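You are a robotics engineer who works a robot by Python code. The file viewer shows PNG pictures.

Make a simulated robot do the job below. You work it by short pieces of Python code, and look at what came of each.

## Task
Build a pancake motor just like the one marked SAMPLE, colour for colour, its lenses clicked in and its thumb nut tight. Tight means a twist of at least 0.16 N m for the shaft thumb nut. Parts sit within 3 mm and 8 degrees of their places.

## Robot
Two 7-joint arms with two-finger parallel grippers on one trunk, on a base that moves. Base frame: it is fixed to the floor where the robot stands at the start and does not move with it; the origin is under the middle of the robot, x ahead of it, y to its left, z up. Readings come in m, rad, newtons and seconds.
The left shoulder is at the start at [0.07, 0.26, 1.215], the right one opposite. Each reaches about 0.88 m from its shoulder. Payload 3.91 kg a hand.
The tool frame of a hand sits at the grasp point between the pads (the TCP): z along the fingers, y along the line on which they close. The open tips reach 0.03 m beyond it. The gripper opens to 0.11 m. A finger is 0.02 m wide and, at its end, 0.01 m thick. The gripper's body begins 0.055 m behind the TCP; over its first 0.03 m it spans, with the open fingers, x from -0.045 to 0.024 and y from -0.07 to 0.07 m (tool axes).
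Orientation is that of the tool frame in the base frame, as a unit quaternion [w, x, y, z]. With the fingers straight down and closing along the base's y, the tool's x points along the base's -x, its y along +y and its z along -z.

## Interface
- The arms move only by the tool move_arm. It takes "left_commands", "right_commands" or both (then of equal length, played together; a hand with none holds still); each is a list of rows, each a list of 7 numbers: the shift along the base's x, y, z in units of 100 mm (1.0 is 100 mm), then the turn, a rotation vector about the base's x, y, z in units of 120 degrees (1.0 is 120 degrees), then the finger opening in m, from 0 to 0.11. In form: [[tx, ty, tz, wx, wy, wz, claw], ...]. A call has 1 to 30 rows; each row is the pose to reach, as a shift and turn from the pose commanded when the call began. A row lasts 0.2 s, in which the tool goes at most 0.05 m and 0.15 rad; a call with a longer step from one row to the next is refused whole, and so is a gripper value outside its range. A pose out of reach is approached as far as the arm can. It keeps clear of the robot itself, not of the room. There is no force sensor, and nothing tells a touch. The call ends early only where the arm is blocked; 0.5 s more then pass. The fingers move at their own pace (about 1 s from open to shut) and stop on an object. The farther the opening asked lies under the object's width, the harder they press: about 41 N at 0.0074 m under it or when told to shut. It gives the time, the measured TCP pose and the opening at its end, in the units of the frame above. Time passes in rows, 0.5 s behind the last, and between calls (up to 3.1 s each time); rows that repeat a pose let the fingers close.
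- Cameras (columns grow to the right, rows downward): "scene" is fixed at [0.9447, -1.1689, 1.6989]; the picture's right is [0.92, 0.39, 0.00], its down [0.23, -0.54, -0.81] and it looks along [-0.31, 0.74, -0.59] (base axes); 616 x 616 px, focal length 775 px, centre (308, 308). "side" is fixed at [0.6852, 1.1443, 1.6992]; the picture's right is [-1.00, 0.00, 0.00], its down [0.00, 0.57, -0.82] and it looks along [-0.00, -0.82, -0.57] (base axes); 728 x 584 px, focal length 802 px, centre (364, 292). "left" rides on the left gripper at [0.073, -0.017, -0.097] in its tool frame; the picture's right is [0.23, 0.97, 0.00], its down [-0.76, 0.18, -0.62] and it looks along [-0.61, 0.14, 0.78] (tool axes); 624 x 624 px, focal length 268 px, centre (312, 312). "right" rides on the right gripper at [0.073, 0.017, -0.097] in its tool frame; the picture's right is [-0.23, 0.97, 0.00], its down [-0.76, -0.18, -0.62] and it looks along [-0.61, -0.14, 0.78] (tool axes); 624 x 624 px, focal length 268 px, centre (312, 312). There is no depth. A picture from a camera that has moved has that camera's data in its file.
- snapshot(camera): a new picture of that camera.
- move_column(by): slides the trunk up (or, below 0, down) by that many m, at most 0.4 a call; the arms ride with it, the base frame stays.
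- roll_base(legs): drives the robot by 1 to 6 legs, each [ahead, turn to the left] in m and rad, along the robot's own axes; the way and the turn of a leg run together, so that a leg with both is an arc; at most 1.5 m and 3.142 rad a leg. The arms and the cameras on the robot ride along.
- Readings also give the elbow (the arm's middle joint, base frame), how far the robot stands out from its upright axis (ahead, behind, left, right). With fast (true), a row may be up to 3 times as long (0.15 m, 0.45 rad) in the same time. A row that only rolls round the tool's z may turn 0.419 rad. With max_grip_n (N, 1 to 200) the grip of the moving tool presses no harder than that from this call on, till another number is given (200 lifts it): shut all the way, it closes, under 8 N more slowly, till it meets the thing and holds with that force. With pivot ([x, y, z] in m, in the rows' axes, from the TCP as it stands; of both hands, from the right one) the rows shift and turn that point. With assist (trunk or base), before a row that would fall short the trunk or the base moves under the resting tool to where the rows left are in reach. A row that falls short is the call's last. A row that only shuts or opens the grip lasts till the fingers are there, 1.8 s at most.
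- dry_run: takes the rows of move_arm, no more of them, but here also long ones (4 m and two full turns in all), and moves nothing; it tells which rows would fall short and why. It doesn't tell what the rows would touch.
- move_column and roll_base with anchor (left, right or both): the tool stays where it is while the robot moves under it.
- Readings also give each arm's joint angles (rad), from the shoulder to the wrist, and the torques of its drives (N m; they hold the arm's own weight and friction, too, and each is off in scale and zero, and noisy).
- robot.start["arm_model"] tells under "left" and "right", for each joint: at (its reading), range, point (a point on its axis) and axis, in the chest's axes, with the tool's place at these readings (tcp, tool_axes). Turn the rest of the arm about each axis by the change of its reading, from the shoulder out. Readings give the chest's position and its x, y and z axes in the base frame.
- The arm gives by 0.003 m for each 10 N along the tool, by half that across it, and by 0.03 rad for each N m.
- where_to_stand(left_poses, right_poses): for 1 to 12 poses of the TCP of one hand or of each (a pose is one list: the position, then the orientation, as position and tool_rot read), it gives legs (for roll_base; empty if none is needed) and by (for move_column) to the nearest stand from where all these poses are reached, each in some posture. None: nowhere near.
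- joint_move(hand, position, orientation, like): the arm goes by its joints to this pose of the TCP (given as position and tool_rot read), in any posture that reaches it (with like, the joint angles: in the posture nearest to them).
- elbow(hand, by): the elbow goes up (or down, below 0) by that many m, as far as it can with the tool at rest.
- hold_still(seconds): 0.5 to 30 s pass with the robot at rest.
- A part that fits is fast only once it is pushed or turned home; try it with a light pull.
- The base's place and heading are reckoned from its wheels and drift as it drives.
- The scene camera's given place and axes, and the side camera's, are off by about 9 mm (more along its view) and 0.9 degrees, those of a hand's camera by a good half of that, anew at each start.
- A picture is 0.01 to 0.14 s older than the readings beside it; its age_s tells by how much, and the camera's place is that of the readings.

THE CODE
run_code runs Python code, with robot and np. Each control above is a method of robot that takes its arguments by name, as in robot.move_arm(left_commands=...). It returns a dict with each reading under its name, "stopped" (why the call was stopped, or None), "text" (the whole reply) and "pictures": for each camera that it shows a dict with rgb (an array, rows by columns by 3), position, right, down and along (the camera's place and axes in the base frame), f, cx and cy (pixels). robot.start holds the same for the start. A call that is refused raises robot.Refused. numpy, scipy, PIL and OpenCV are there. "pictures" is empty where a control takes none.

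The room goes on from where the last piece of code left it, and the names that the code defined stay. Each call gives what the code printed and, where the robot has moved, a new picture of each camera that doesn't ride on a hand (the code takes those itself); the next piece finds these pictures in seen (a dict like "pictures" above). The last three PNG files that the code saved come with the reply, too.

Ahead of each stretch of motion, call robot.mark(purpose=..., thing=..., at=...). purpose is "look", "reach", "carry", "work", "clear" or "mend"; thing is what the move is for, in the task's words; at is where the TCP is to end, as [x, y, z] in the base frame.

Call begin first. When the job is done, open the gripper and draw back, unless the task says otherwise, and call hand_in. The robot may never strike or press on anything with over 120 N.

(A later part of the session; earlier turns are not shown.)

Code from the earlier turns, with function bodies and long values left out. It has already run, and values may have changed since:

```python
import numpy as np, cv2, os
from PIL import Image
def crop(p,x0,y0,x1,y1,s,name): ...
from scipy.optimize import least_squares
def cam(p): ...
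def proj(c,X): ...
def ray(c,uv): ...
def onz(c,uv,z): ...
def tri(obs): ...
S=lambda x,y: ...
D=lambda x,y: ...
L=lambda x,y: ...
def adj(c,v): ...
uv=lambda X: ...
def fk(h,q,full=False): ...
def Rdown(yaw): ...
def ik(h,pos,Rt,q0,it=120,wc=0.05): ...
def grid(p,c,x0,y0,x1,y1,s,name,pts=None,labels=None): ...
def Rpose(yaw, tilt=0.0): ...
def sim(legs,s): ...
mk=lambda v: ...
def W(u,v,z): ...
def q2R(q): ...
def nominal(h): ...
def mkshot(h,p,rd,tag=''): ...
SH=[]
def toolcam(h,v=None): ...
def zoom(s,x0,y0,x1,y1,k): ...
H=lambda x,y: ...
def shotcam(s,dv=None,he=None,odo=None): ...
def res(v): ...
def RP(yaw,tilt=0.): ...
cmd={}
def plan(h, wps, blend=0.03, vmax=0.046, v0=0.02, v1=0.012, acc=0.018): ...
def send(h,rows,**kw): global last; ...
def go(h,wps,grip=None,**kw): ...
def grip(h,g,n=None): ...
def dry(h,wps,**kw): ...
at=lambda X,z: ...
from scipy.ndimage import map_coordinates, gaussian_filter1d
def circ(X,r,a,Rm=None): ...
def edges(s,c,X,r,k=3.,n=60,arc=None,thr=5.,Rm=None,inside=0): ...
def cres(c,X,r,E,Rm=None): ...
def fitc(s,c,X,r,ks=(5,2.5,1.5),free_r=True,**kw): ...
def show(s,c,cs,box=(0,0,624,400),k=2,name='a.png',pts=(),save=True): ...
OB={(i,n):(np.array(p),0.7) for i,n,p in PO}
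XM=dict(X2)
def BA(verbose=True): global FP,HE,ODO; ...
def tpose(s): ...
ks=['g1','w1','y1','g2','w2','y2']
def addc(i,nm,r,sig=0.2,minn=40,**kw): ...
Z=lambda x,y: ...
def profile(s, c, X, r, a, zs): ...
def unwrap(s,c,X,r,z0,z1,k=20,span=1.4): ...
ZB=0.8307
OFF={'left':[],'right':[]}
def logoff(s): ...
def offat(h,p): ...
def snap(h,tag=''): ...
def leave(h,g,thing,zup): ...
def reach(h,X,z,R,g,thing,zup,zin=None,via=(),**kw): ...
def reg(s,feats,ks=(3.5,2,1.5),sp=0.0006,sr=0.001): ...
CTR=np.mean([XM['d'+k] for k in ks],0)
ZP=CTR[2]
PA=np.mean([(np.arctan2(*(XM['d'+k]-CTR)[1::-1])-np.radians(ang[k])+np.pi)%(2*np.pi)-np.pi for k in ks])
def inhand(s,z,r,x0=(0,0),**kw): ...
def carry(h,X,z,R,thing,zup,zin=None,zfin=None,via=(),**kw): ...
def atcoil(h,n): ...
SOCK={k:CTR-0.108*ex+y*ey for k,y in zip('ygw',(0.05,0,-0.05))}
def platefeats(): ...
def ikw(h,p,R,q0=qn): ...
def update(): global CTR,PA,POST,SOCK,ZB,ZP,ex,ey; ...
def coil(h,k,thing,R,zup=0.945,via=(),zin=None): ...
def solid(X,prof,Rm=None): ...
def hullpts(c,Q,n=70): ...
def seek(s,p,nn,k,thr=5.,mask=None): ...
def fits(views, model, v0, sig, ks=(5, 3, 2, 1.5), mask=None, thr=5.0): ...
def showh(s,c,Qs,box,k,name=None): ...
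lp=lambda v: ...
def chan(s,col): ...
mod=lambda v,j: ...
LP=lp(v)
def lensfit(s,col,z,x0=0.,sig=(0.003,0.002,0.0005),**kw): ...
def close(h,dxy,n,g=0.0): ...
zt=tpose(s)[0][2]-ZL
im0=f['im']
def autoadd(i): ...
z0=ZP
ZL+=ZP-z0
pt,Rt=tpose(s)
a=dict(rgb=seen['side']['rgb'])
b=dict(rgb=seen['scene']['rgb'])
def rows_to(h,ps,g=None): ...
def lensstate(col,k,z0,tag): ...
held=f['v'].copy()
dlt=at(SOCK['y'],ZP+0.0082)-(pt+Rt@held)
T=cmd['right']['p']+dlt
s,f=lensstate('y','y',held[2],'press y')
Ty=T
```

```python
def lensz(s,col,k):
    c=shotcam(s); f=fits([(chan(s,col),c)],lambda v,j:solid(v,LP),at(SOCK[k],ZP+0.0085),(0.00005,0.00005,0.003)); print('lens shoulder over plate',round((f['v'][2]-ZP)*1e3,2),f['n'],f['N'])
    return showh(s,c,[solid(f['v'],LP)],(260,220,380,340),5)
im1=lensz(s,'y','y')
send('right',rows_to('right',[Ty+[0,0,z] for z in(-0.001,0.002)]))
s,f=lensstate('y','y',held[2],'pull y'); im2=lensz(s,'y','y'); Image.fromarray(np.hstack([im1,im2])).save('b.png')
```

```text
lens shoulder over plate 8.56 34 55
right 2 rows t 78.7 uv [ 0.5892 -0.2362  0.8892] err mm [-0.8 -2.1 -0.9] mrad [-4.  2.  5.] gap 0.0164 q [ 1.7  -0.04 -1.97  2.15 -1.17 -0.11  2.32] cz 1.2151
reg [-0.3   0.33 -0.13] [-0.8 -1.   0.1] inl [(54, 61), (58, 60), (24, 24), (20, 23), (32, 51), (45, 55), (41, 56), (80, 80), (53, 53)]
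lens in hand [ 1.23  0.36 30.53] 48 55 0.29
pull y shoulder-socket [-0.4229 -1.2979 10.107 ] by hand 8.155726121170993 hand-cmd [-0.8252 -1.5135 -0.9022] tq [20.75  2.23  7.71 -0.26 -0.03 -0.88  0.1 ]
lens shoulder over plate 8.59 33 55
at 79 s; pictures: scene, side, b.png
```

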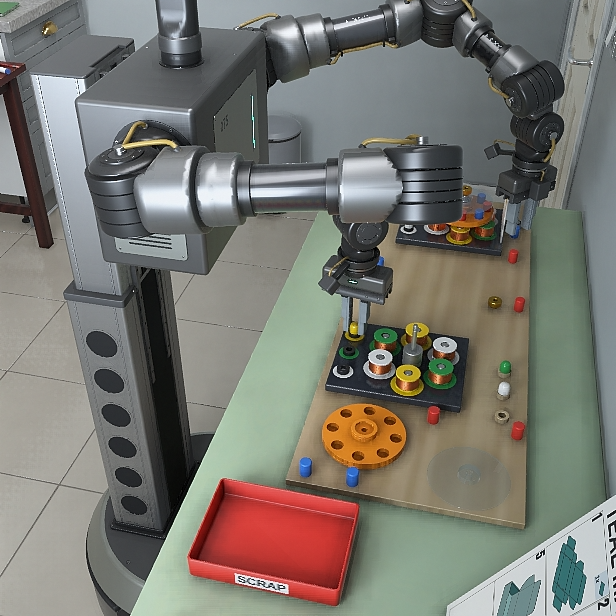

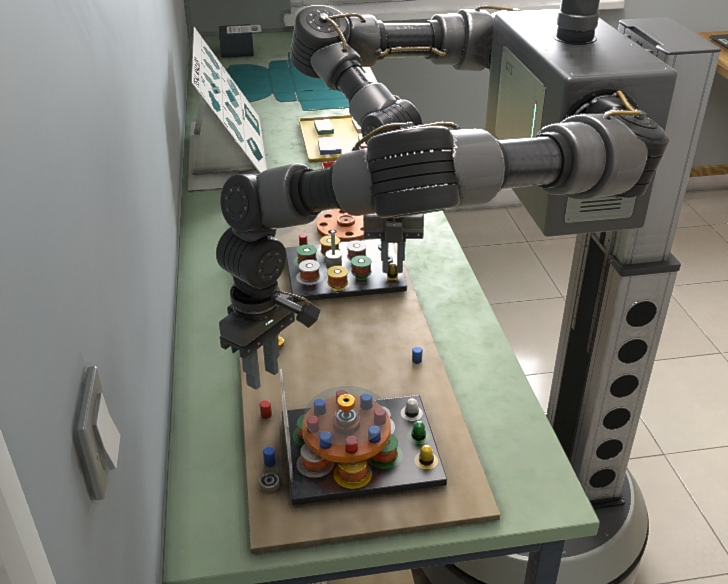

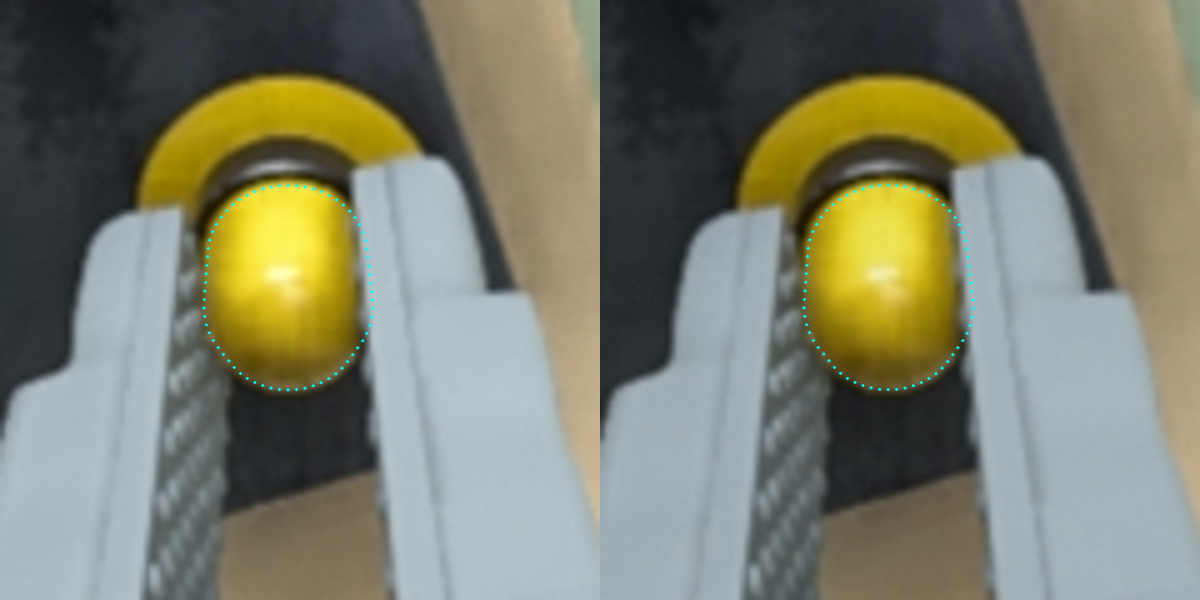

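```python
def lens_fetch(n,col,k,thing,prev):
    global held,T,pt
    leave('right',0.03,prev,0.96)
    reach('right',XM[n],ZL+0.0325,RP(80),0.03,thing,0.98,blend=0.05)
    s=snap('right','down '+n); reg(s,platefeats()); logoff(s); zt=tpose(s)[0][2]-ZL
    f=lensfit(s,col,zt,sig=(0.003,0.003,0.0003)); ims=[f['im']]
    if f['n']<30 or np.abs(f['v'][:2]).max()>0.004: Image.fromarray(ims[0]).save('b.png'); raise RuntimeError('check')
    close('right',f['v'][:2]*[1 if abs(f['v'][0])>0.0015 else 0,1],41)
    s=snap('right','hold '+n); f=lensfit(s,col,zt,sig=(0.003,0.001,0.0002)); ims.append(f['im']); held=f['v'].copy()
    carry('right',SOCK[k],ZP+0.0078+0.008+0.005+zt,RP(80),thing,0.99,zfin=ZP+0.008+zt,blend=0.05)
    s=snap('right','hover s'+k); reg(s,platefeats()); logoff(s); f=lensfit(s,col,zt,x0=held[0],sig=(0.003,0.001,0.0002)); ims.append(f['im'])
    held=(held+f['v'])/2
    pt,Rt=tpose(s); dlt=at(SOCK[k],ZP+0.0082)-(pt+Rt@held); T=cmd['right']['p']+dlt; print('delta',uv(dlt)*1e3,'hand-cmd',uv(pt-s['cmd'])*1e3,s['tq']); pt=pt+dlt
    Image.fromarray(np.hstack(ims)).save('b.png'); crop(s,0,0,624,400,2,'a.png')
def lens_press(col,k,thing):
    robot.mark(purpose='work',thing=thing,at=pt.tolist())
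    send('right',rows_to('right',[T+[0,0,z] for z in(0.011,0.007,0.003,0,-0.003,-0.005)]))
    s,f=lensstate(col,k,held[2],'press '+k); im1=lensz(s,col,k)
    send('right',rows_to('right',[T+[0,0,z] for z in(-0.001,0.002)]))
    s,f=lensstate(col,k,held[2],'pull '+k); im2=lensz(s,col,k); Image.fromarray(np.hstack([im1,im2])).save('b.png')
lens_fetch('lg','g','g','green lens','yellow lens')
```

```text
right 1 rows t 79.6 uv [ 0.5892 -0.2362  0.8892] err mm [1.  0.3 1. ] mrad [-6.  1. -1.] gap 0.0305 q [ 1.7  -0.04 -1.96  2.15 -1.17 -0.1   2.32] cz 1.2155
right 11 rows t 82.2 uv [ 0.8498 -0.2646  0.874 ] err mm [-0.  -1.1 -1. ] mrad [-2. -1. -1.] gap 0.0305 q [ 1.66 -0.04 -2.17  1.13 -1.05  0.33  1.41] cz 1.2177
reg [-0.48  0.23 -0.28] [-0.4 -0.2 -0.1] inl [(32, 33), (55, 58), (10, 12)]
lens in hand [-3.22  0.37 31.89] 53 65 0.23
right 2 rows t 83.1 uv [ 0.85   -0.2613  0.874 ] err mm [-0.7 -1.2 -1.5] mrad [-2. -1. -1.] gap 0.0165 q [ 1.66 -0.04 -2.17  1.12 -1.05  0.33  1.41] cz 1.2177
lens in hand [ 0.28  0.13 31.75] 40 48 0.22
right 12 rows t 86.0 uv [ 0.5889 -0.2864  0.8992] err mm [ 0.1  1.9 -1.6] mrad [-2. -1. -1.] gap 0.0165 q [ 1.72  0.09 -1.97  2.28 -1.18 -0.13  2.32] cz 1.2143
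reg [-0.21 -0.25  0.53] [-1.4 -0.5 -2.1] inl [(37, 50), (56, 62), (49, 56), (42, 51), (45, 57), (31, 42), (30, 31), (51, 69), (80, 80)]
lens in hand [ 0.71  0.25 31.62] 37 54 0.29
delta [ -0.1778  -1.9893 -11.1123] hand-cmd [-0.3572  1.1963 -0.4978] [19.16  1.05  6.02  1.37 -0.09  0.16  0.06]
at 86 s; pictures: scene, side, b.png, a.png
```

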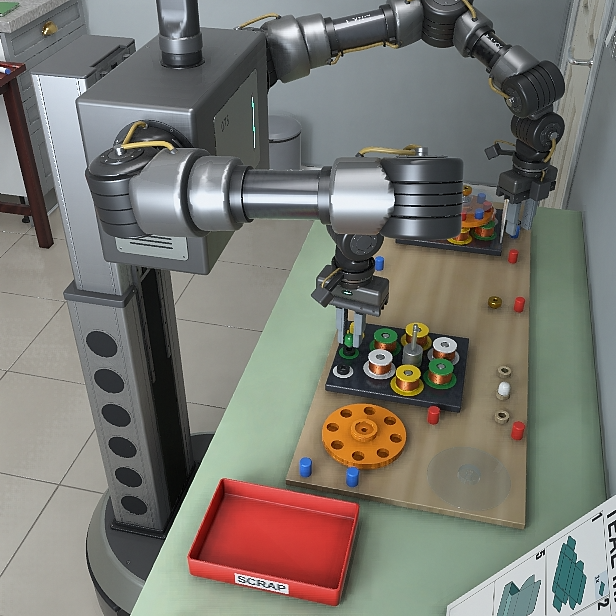

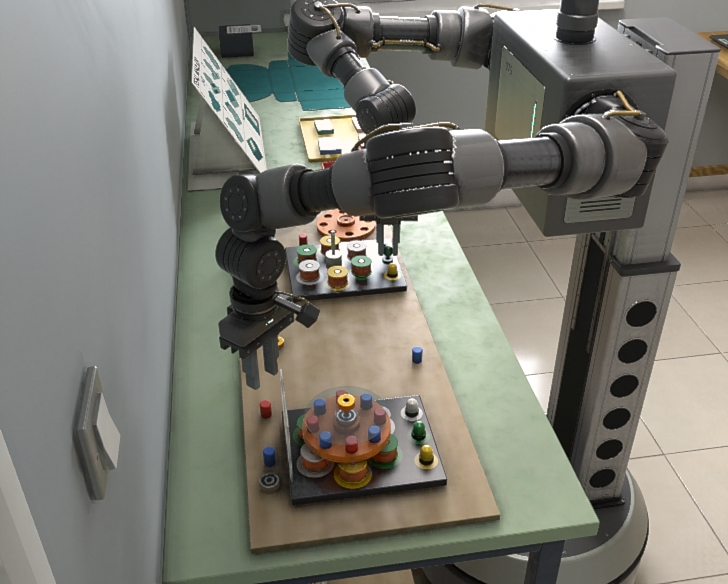

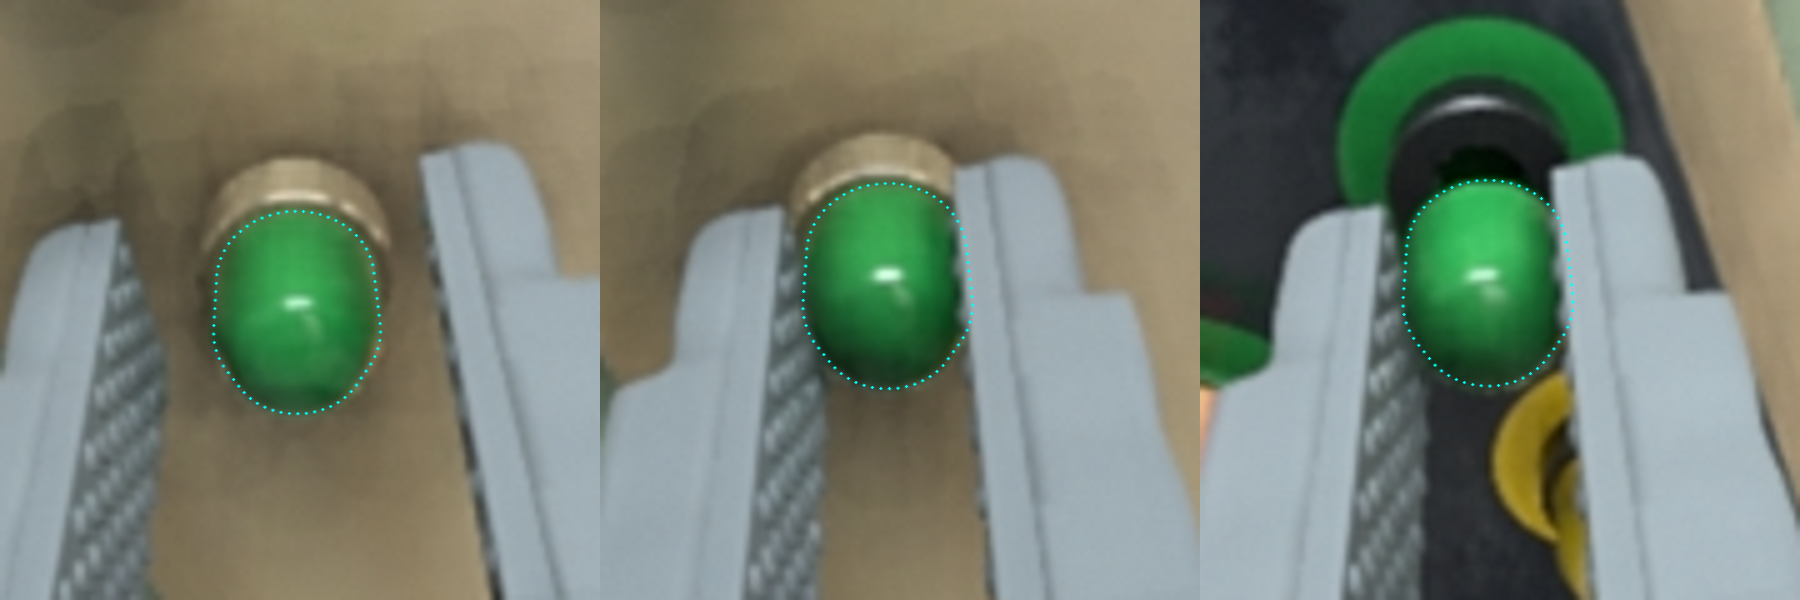

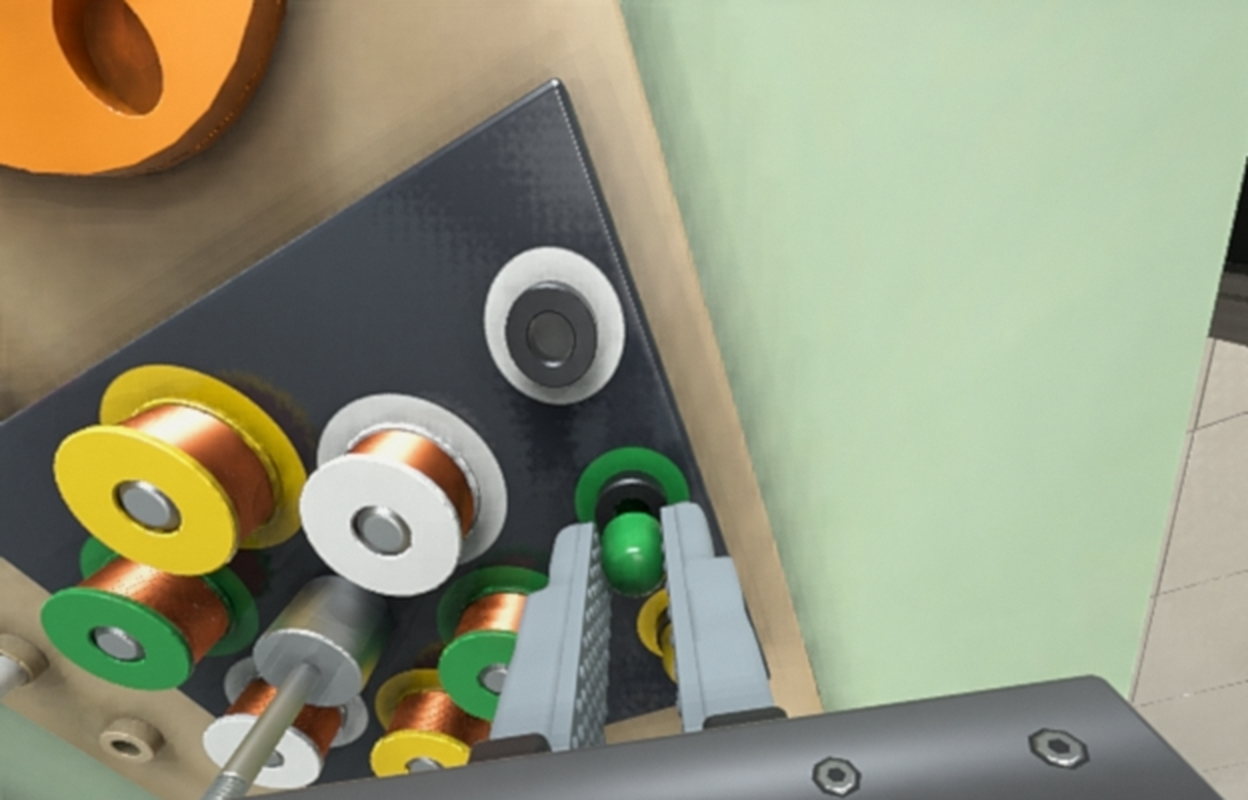

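```python
lens_press('g','g','green lens')
```

```text
right 6 rows t 87.3 uv [ 0.5887 -0.2884  0.8831] err mm [-0.6  1.3  4.3] mrad [-0. -3. -1.] gap 0.0165 q [ 1.69  0.1  -1.99  2.27 -1.18 -0.17  2.3 ] cz 1.2138
reg [-0.64  0.19  0.04] [-1.6  0.5 -1.6] inl [(35, 49), (60, 65), (50, 61), (41, 52), (41, 54), (31, 42), (28, 33), (46, 61), (80, 80)]
lens in hand [ 0.64  0.18 31.54] 38 55 0.24
press g shoulder-socket [-0.1224 -0.4632  8.1307] by hand 7.982284807449336 hand-cmd [-0.5092  0.8245  4.286 ] tq [14.73 -0.56  3.47  0.83 -0.24 -0.12 -0.02]
lens shoulder over plate 7.2 40 55
right 2 rows t 87.9 uv [ 0.5887 -0.2884  0.8901] err mm [-0.5  1.3 -2.7] mrad [ 0.  0. -1.] gap 0.0165 q [ 1.69  0.1  -1.99  2.27 -1.18 -0.16  2.3 ] cz 1.2131
reg [ 0.14 -0.39 -0.06] [-1.4 -0.3 -2.3] inl [(34, 51), (58, 64), (50, 59), (40, 52), (42, 53), (32, 41), (31, 35), (44, 61), (80, 80)]
lens in hand [ 0.93  0.31 30.89] 43 54 0.29
pull g shoulder-socket [-0.3279 -0.7438  8.9597] by hand 8.16334493419335 hand-cmd [-0.4251  0.7902 -2.5329] tq [20.72  1.2   6.1   1.47 -1.06 -0.01  0.06]
lens shoulder over plate 7.39 38 55
at 88 s; pictures: scene, side, b.png
```

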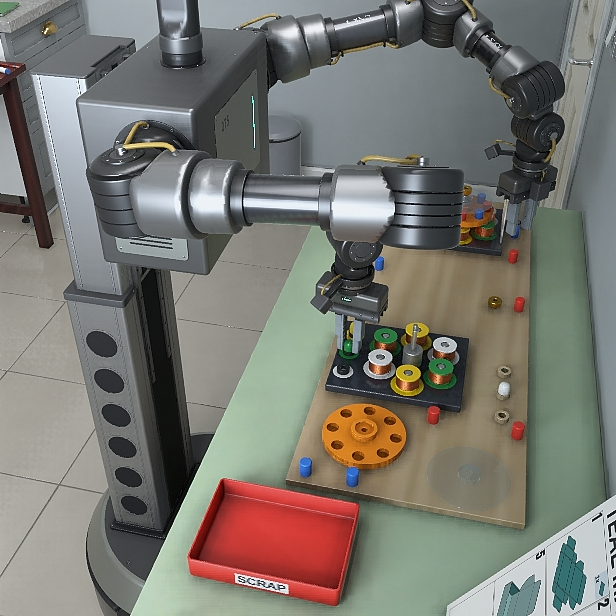

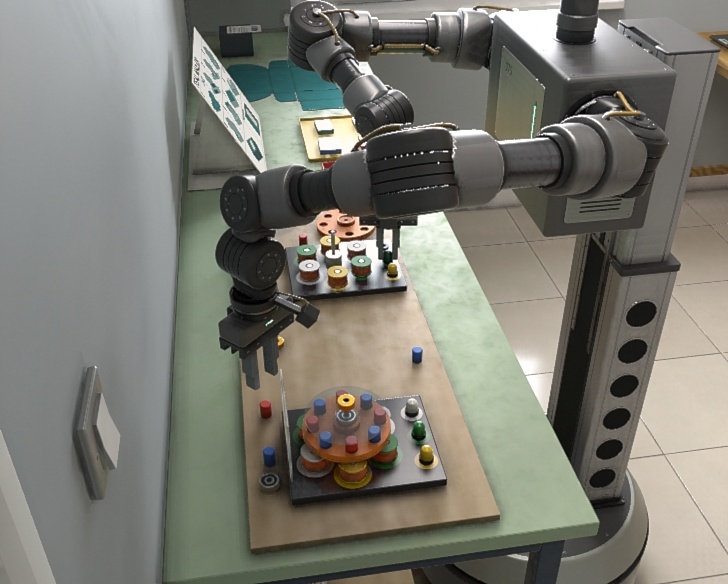

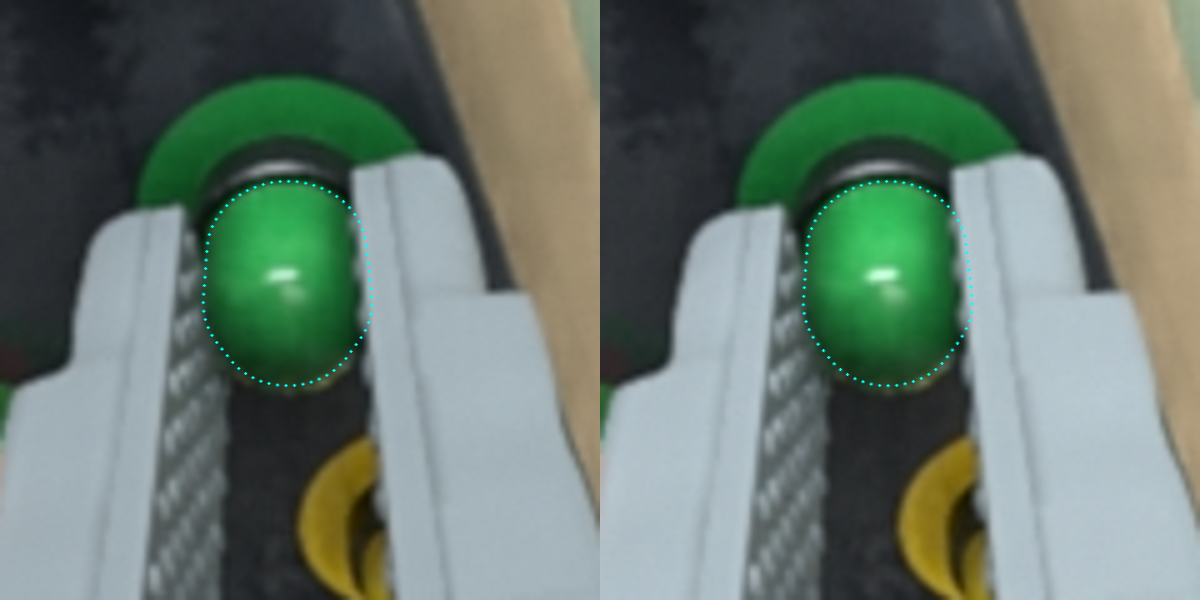

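```python
def offat(h,p):
    E=np.array([b for a,b in OFF[h]]); return E.mean(0)
lens_fetch('lw','w','w','white lens','green lens')
```

```text
right 1 rows t 88.7 uv [ 0.5887 -0.2884  0.8901] err mm [-0.5  1.1  0.3] mrad [ 0.  0. -1.] gap 0.0304 q [ 1.69  0.1  -1.98  2.27 -1.18 -0.16  2.3 ] cz 1.2135
right 11 rows t 91.3 uv [ 0.8499 -0.3172  0.8736] err mm [ 1.5 -0.8 -1. ] mrad [ 0.  0. -1.] gap 0.0304 q [ 1.67  0.1  -2.13  1.23 -1.08  0.27  1.35] cz 1.2126
reg [0.16 0.26 0.02] [-1.3 -0.4 -1. ] inl [(54, 61), (46, 54), (13, 19)]
lens in hand [ 0.72  1.28 32.  ] 48 70 0.29
right 2 rows t 92.1 uv [ 0.8486 -0.317   0.8736] err mm [ 1.5 -0.8 -0.6] mrad [ 0.  0. -1.] gap 0.0162 q [ 1.67  0.1  -2.13  1.24 -1.08  0.27  1.36] cz 1.2135
lens in hand [ 0.29 -0.12 32.53] 39 69 0.28
right 12 rows t 94.8 uv [ 0.588  -0.3375  0.9014] err mm [0.1 0.4 0. ] mrad [ 0.  0. -1.] gap 0.0162 q [ 1.71  0.24 -1.99  2.38 -1.2  -0.17  2.26] cz 1.2143
reg [ 0.39 -0.13 -0.02] [-0.7  0.9 -1.5] inl [(27, 40), (35, 48), (62, 67), (40, 48), (32, 38), (6, 14), (7, 38), (29, 31), (49, 57)]
lens in hand [ 0.52 -0.03 32.58] 31 63 0.22
delta [ -0.0302  -0.1952 -12.5588] hand-cmd [ 0.1087  0.3737 -0.3696] [18.42 -0.09  5.9   1.71 -0.13  0.    0.06]
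at 95 s; pictures: scene, side, b.png, a.png
```

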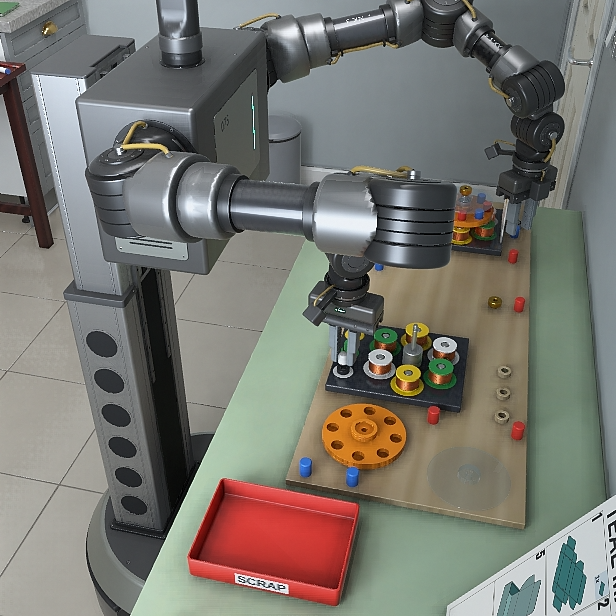

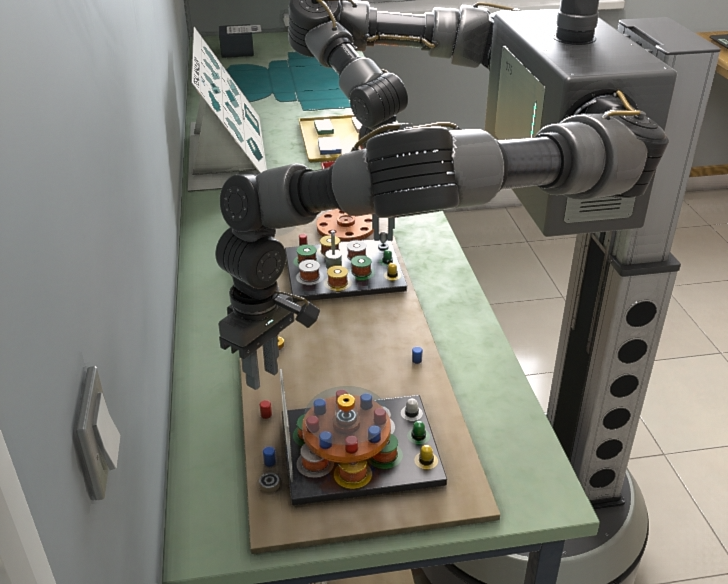

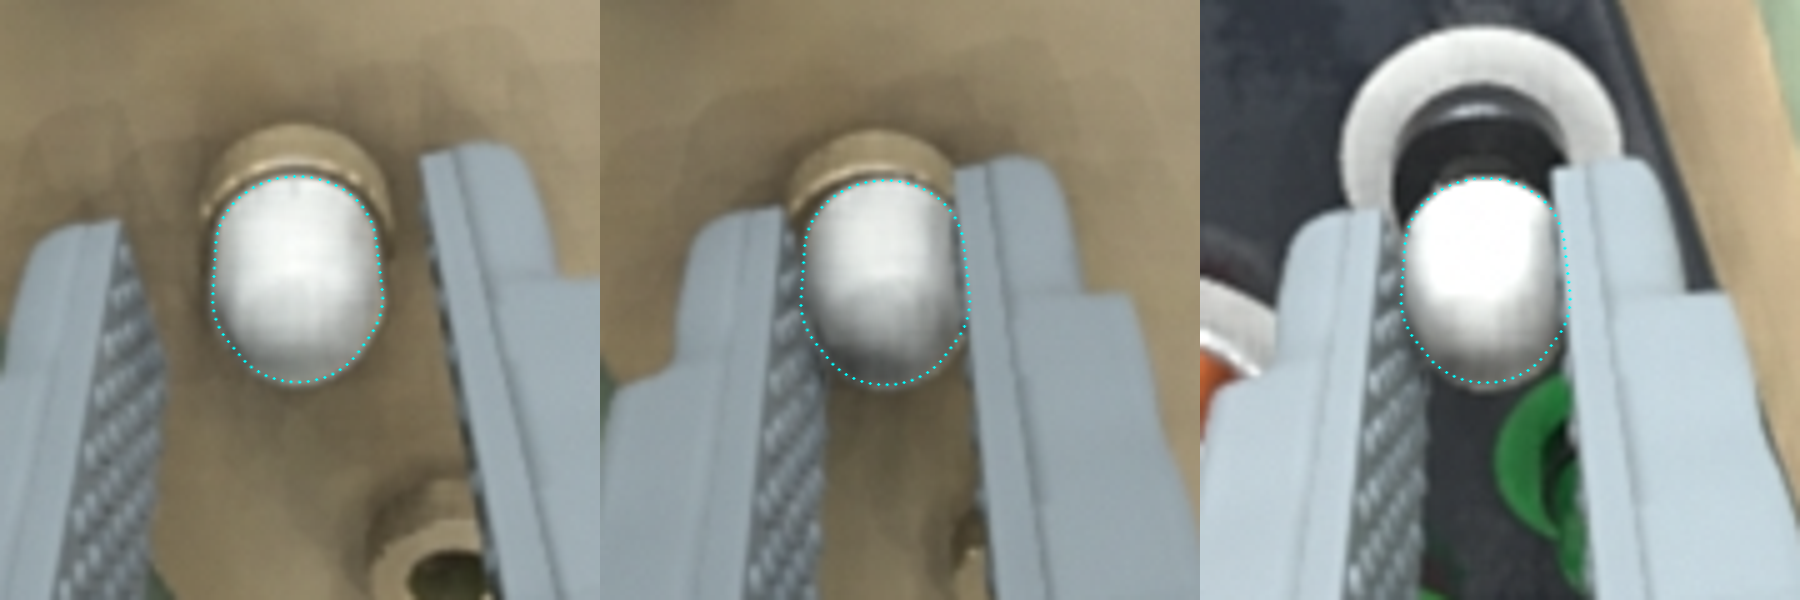

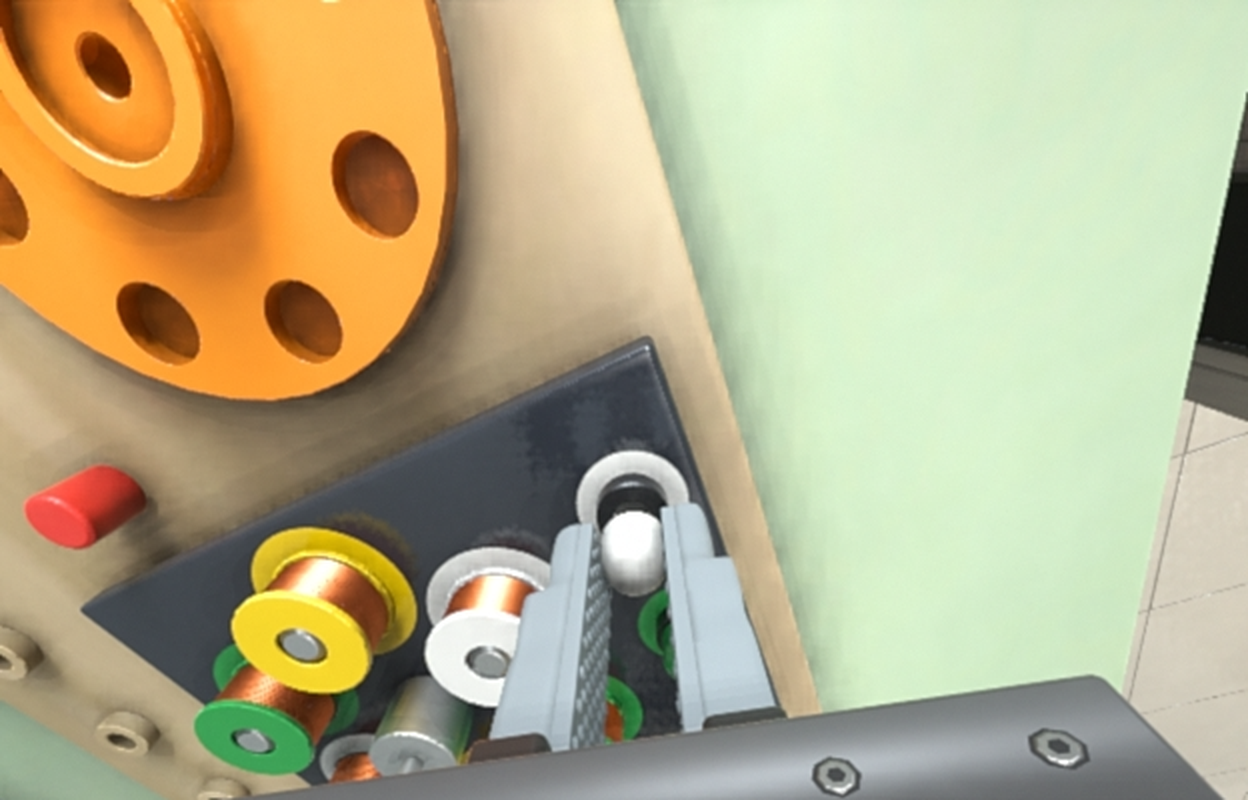

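```python
lens_press('w','w','white lens')
print([(s['i'],s['tag']) for s in SH[24:]])
```

```text
right 6 rows t 96.2 uv [ 0.5879 -0.3377  0.8838] err mm [0.6 1.6 5. ] mrad [ 0.  0. -1.] gap 0.0162 q [ 1.68  0.24 -2.    2.36 -1.2  -0.21  2.24] cz 1.2158
reg [-0.17 -0.57 -0.23] [-0.7 -0.1 -1.7] inl [(22, 29), (38, 47), (63, 67), (38, 53), (26, 34), (6, 13), (14, 35), (31, 33), (41, 61)]
lens in hand [ 1.83  0.38 29.39] 49 66 0.31
press w shoulder-socket [-0.5013 -1.5976 10.8787] by hand 7.7143455261434735 hand-cmd [0.2596 0.1198 4.145 ] tq [14.27 -1.65  4.12  1.2   0.04 -0.03 -0.01]
lens shoulder over plate 8.73 31 69
right 2 rows t 96.8 uv [ 0.5879 -0.3377  0.8908] err mm [ 0.7  1.5 -2. ] mrad [ 3.  7. -1.] gap 0.0162 q [ 1.68  0.25 -2.    2.36 -1.2  -0.2   2.24] cz 1.2146
reg [-0.4  -0.98 -0.2 ] [-0.1 -0.4 -1.4] inl [(19, 35), (36, 49), (62, 67), (36, 53), (25, 34), (7, 20), (12, 31), (30, 35), (42, 62)]
lens in hand [ 1.82  0.33 29.43] 50 67 0.3
pull w shoulder-socket [-0.5072 -1.7111 11.0891] by hand 7.96057405539452 hand-cmd [ 0.3388 -0.0962 -2.6088] tq [20.05  0.06  6.83  2.09 -0.42 -0.06  0.12]
lens shoulder over plate 8.77 33 68
[(24, 'over'), (25, 'pre cy2'), (26, 'down cy2'), (27, 'hover y1'), (28, 'seat y1'), (29, 'down ly'), (30, 'hold ly'), (31, 'hover sy'), (32, 'press y'), (33, 'pull y'), (34, 'down lg'), (35, 'hold lg'), (36, 'hover sg'), (37, 'press g'), (38, 'pull g'), (39, 'down lw'), (40, 'hold lw'), (41, 'hover sw'), (42, 'press w'), (43, 'pull w')]
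at 97 s; pictures: scene, side, b.png
```

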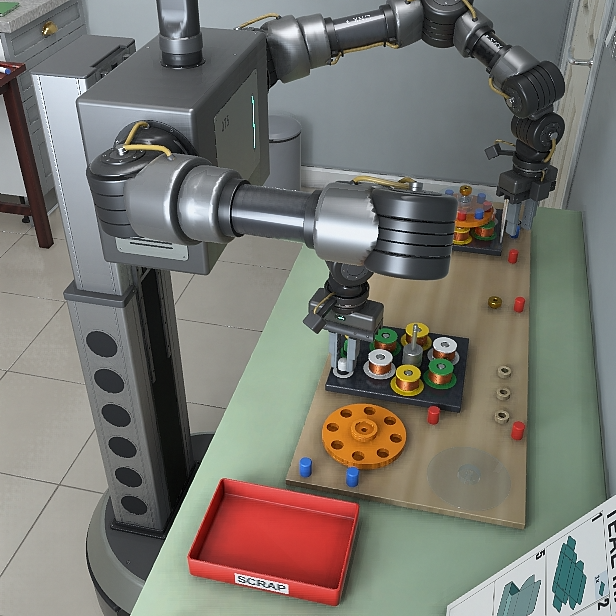

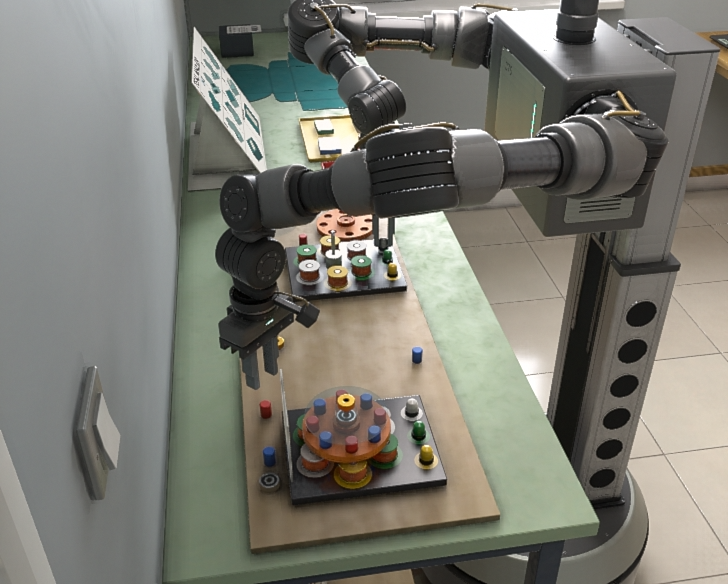

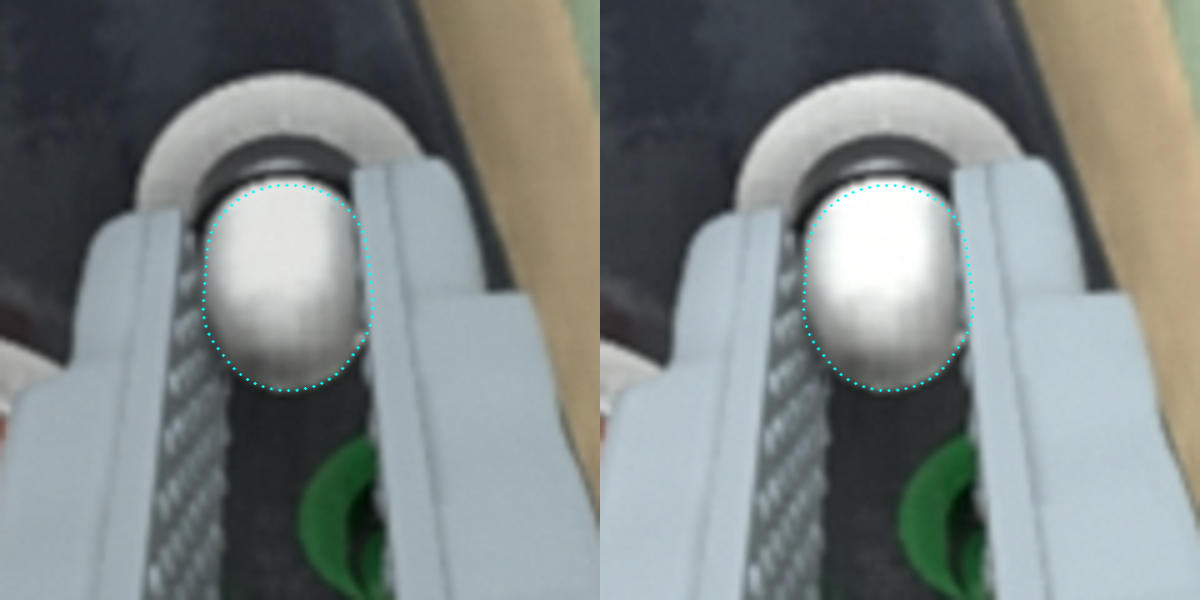

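```python
c=shotcam(SH[9]); pk=[onz(c,H(*p),0.8445) for p in [(66,293),(160,271),(271,340),(322,437),(299,505),(224,517),(131,473),(62,384)]]
rc=np.mean(pk,0); print(uv(rc),[(round(np.linalg.norm(p-rc)*1e3,1),round(np.degrees(np.arctan2(*(p-rc)[1::-1])-PA)%45,1)) for p in pk])
a0=np.mean([(np.arctan2(*(p-rc)[1::-1])-PA)%(np.pi/4) for p in pk])+PA
def fitm(views,model,v0,sig,ks=(4,2.5,1.5),n=60):
    v=np.array(v0,float);v0=v.copy(); sig=np.array(sig)*np.ones(len(v))
    for k in ks:
        Es=[[edges(s,c,e[0],e[1],k,n=n,**(e[2] if len(e)>2 else {})) for e in model(v)] for s,c in views]
        def raw(v):
            m=model(v); return [np.concatenate([cres(c,e[0],e[1],Es[i][j],(e[2] if len(e)>2 else {}).get('Rm')) for i,(s,c) in enumerate(views) if len(Es[i][j])]+[np.zeros(0)]) for j,e in enumerate(m)]
        fs=0.3*k/1.5
        def f(v):
            e=np.concatenate(raw(v)); return np.r_[np.sign(e)*fs*np.sqrt(np.log1p((e/fs)**2))/0.5,(v-v0)/sig]
        v=least_squares(f,v,x_scale=sig,max_nfev=25).x
    return v,[(int((np.abs(e)<.5).sum()),len(e)) for e in raw(v)]
dirv=lambda a:np.array([np.cos(a),np.sin(a),0])
def rotor_m(v):
    X=np.r_[v[:2],0]; F=[(at(X,v[3])+v[4]*dirv(v[2]+j*np.pi/4),v[5]) for j in range(8)]
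    return F+[(at(X,v[3]),v[6]),(at(X,v[7]),v[8]),(at(X,v[7]),v[9]),(at(X,v[10]),v[11])]
vs_=[(SH[i],shotcam(SH[i])) for i in(9,10,24,27,28,41)]
v0=[*rc[:2],a0,0.8445,0.051,0.0095,0.068,0.854,0.020,0.0155,0.850,0.0045]
RV,inl=fitm(vs_,rotor_m,v0,[.003,.003,.1]+[.003]*9,ks=(6,4,2.5,1.5)); print(uv(np.r_[RV[:2],0]),np.degrees(RV[2]-PA),RV[3:],(RV[[3,7,10]]-ZB)*1e3,inl)
show(SH[9],shotcam(SH[9]),rotor_m(RV),(0,90,200,290),5,'a.png'); show(SH[27],shotcam(SH[27]),rotor_m(RV),(0,0,290,220),4,'b.png');
```

```text
[ 0.6469 -0.4632  0.8445] [(np.float64(48.7), np.float64(0.4)), (np.float64(48.9), np.float64(44.9)), (np.float64(48.5), np.float64(0.2)), (np.float64(48.6), np.float64(0.4)), (np.float64(48.9), np.float64(0.3)), (np.float64(48.4), np.float64(0.3)), (np.float64(48.9), np.float64(0.2)), (np.float64(48.7), np.float64(0.5))]
[ 0.6468 -0.4647  0.    ] 0.27288012103371545 [0.8433 0.0489 0.0093 0.0679 0.853  0.0196 0.0143 0.849  0.0043] [11.8305 21.5295 17.4748] [(261, 319), (316, 360), (305, 360), (175, 184), (60, 60), (55, 60), (65, 81), (224, 254), (38, 123), (144, 228), (187, 247), (219, 293)]
at 97 s; pictures: a.png, b.png
```

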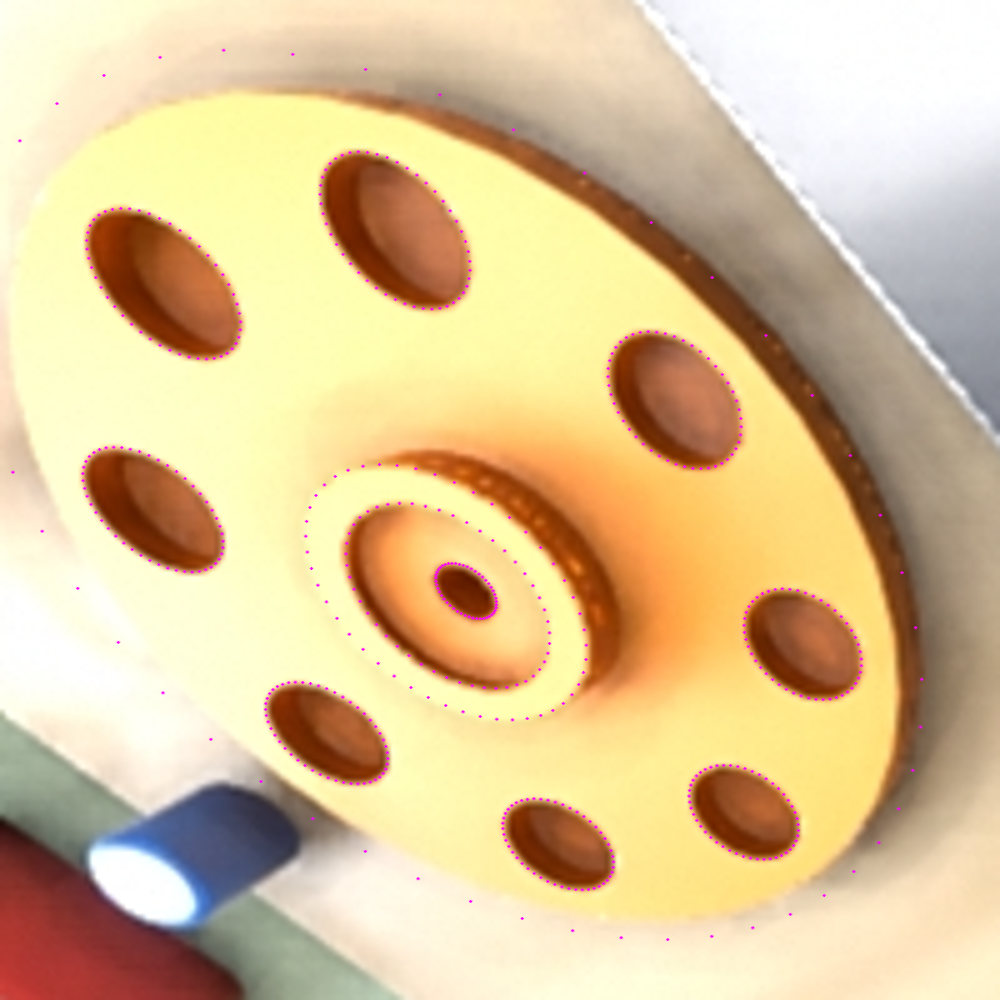

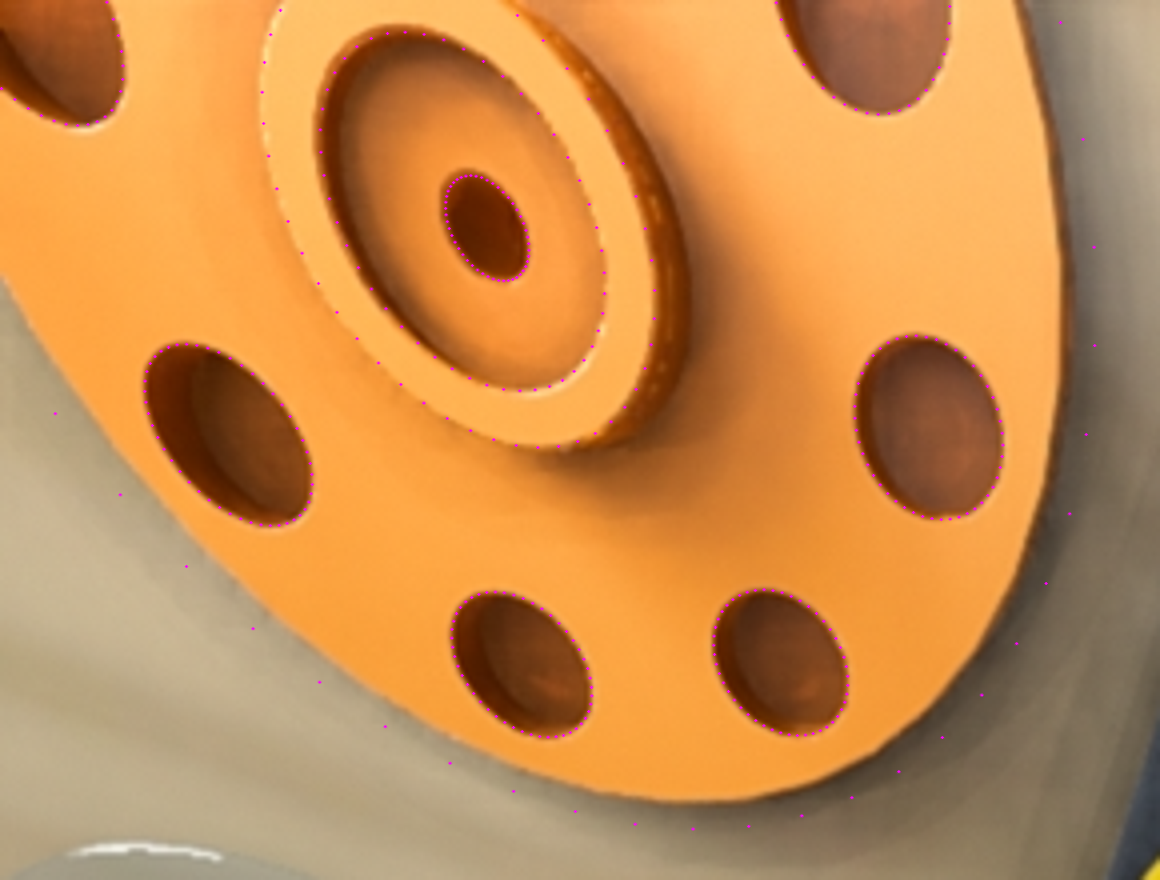

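```python
v0=RV.copy(); v0[6]=0.064
RV,inl=fitm(vs_,rotor_m,v0,[.003,.003,.1]+[.003]*9); print(uv(np.r_[RV[:2],0]),np.degrees(RV[2]-PA),RV[3:],(RV[[3,7,10]]-ZB)*1e3,inl)
# pocket floor
for i,js in[(9,(4,5,3,6)),(27,(0,1,7)),(41,(0,1,2))]:
    s=SH[i];c=shotcam(s)
    for j in js:
        X=rotor_m(RV)[j][0]; a=np.arctan2(*(X-c['o'])[1::-1]); zs=np.arange(RV[3]-0.0035,RV[3]-0.014,-0.0001)
        pr=profile(s,c,X,0.0095,a,zs); gr=np.linalg.norm(gaussian_filter1d(pr,4,axis=0,order=1),axis=1); print(i,j,round((RV[3]-zs[gr.argmax()])*1e3,1),round(gr.max(),2),end=' | ')
print()
# hub top and shaft
hv,inl=fitm([(SH[i],shotcam(SH[i])) for i in(9,10,13,31,36,24)],lambda v:[(at(CTR,v[0]),v[1])],[0.875,0.016],0.003); print('hub',(hv[0]-ZP)*1e3,hv[1],inl)
print('shaft',uv(XM['shaft']),(XM['shaft'][2]-ZP)*1e3,'snut',uv(XM['snut']),(XM['snut'][2]-ZP)*1e3)
# magnets
mp=lambda v:[(v[0],0),(v[0],v[1]-0.0008),(v[0]-0.0008,v[1])]
ms=[(29,'r3'),(29,'r4'),(27,'r3'),(28,'r3'),(41,'r3'),(9,'r3'),(10,'r3'),(9,'r4'),(24,'r4')]
f=fits([(chan(SH[i],'r'),shotcam(SH[i])) for i,n in ms],lambda v,j:solid(np.r_[v[2:4] if ms[j][1]=='r3' else v[4:6],v[6]],mp(v)),np.r_[0.009,0.024,XM['r3'][:2],XM['r4'][:2],ZB],0.003); print(f,f['v'][6]-ZB)
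XM['r3'][:2]=f['v'][2:4];XM['r4'][:2]=f['v'][4:6]; MP=mp([0.009,0.024])
# sample magnets
A=lambda x,y:np.array([290+x/6,150+y/6]); B=lambda x,y:np.array([270+x/6,360+y/6])
sm={'r':[(A(541,594),B(660,314),H(1196,70)),(A(279,781),B(432,200),H(1000,193)),(A(452,965),B(256,358),H(1029,339)),(A(709,810),B(490,479),H(1197,253))],
    'b':[(A(371,647),B(578,223),H(1099,95)),(A(321,906),B(299,255),H(985,289)),(A(609,930),B(333,455),H(1108,325)),(A(693,669),B(626,418),H(1232,147))]}
for col in sm:
    for p0,p5,p2 in sm[col]:
        X=tri([(shotcam(SH[0]),p0),(shotcam(SH[5]),p5),(shotcam(SH[2]),p2)]); d_=X-XM['snut']; print(col,round(np.degrees(np.arctan2(d_[1],d_[0])-PA)%360,1),round(np.hypot(*d_[:2])*1e3,1),round((X[2]-ZP)*1e3,1))
crop(SH[2],455,0,624,200,6,'a.png'); crop(SH[13],100,170,260,350,6,'b.png'); crop(SH[28],0,220,150,380,6,'c.png')
```

```text
[ 0.6468 -0.4647  0.    ] 0.27183927004106223 [0.8433 0.0489 0.0093 0.0637 0.853  0.0196 0.0143 0.849  0.0043] [11.8332 21.5427 17.4831] [(261, 319), (317, 360), (303, 360), (174, 184), (60, 60), (55, 60), (66, 81), (224, 254), (175, 201), (138, 228), (187, 246), (218, 292)]
9 4 7.7 3.23 | 9 5 7.5 3.06 | 9 3 7.4 4.77 | 9 6 7.3 4.23 | 27 0 7.3 1.48 | 27 1 7.5 1.39 | 27 7 7.8 1.09 | 41 0 3.5 0.0 | 41 1 7.6 1.03 | 41 2 7.8 1.27 | 
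hub 28.66828681470235 0.015948558035472297 [(238, 336)]
shaft [ 0.6963 -0.288   0.9269] 79.22526581354606 snut [0.7391 0.197  0.9353] 87.56906964807732
{'v': array([ 0.0087,  0.023 ,  0.7983, -0.2849,  0.9259, -0.2681,  0.8332]), 'n': 518, 'N': 603, 'rms': 0.2597399666957842} 0.0016498649553150502
r 182.0 49.6 55.6
r 270.5 51.4 54.2
r 358.8 49.0 56.0
r 90.5 48.8 57.6
b 225.2 49.5 56.7
b 313.9 50.0 54.8
b 44.5 48.6 56.2
b 136.0 48.5 56.5
at 97 s; pictures: a.png, b.png, c.png
```

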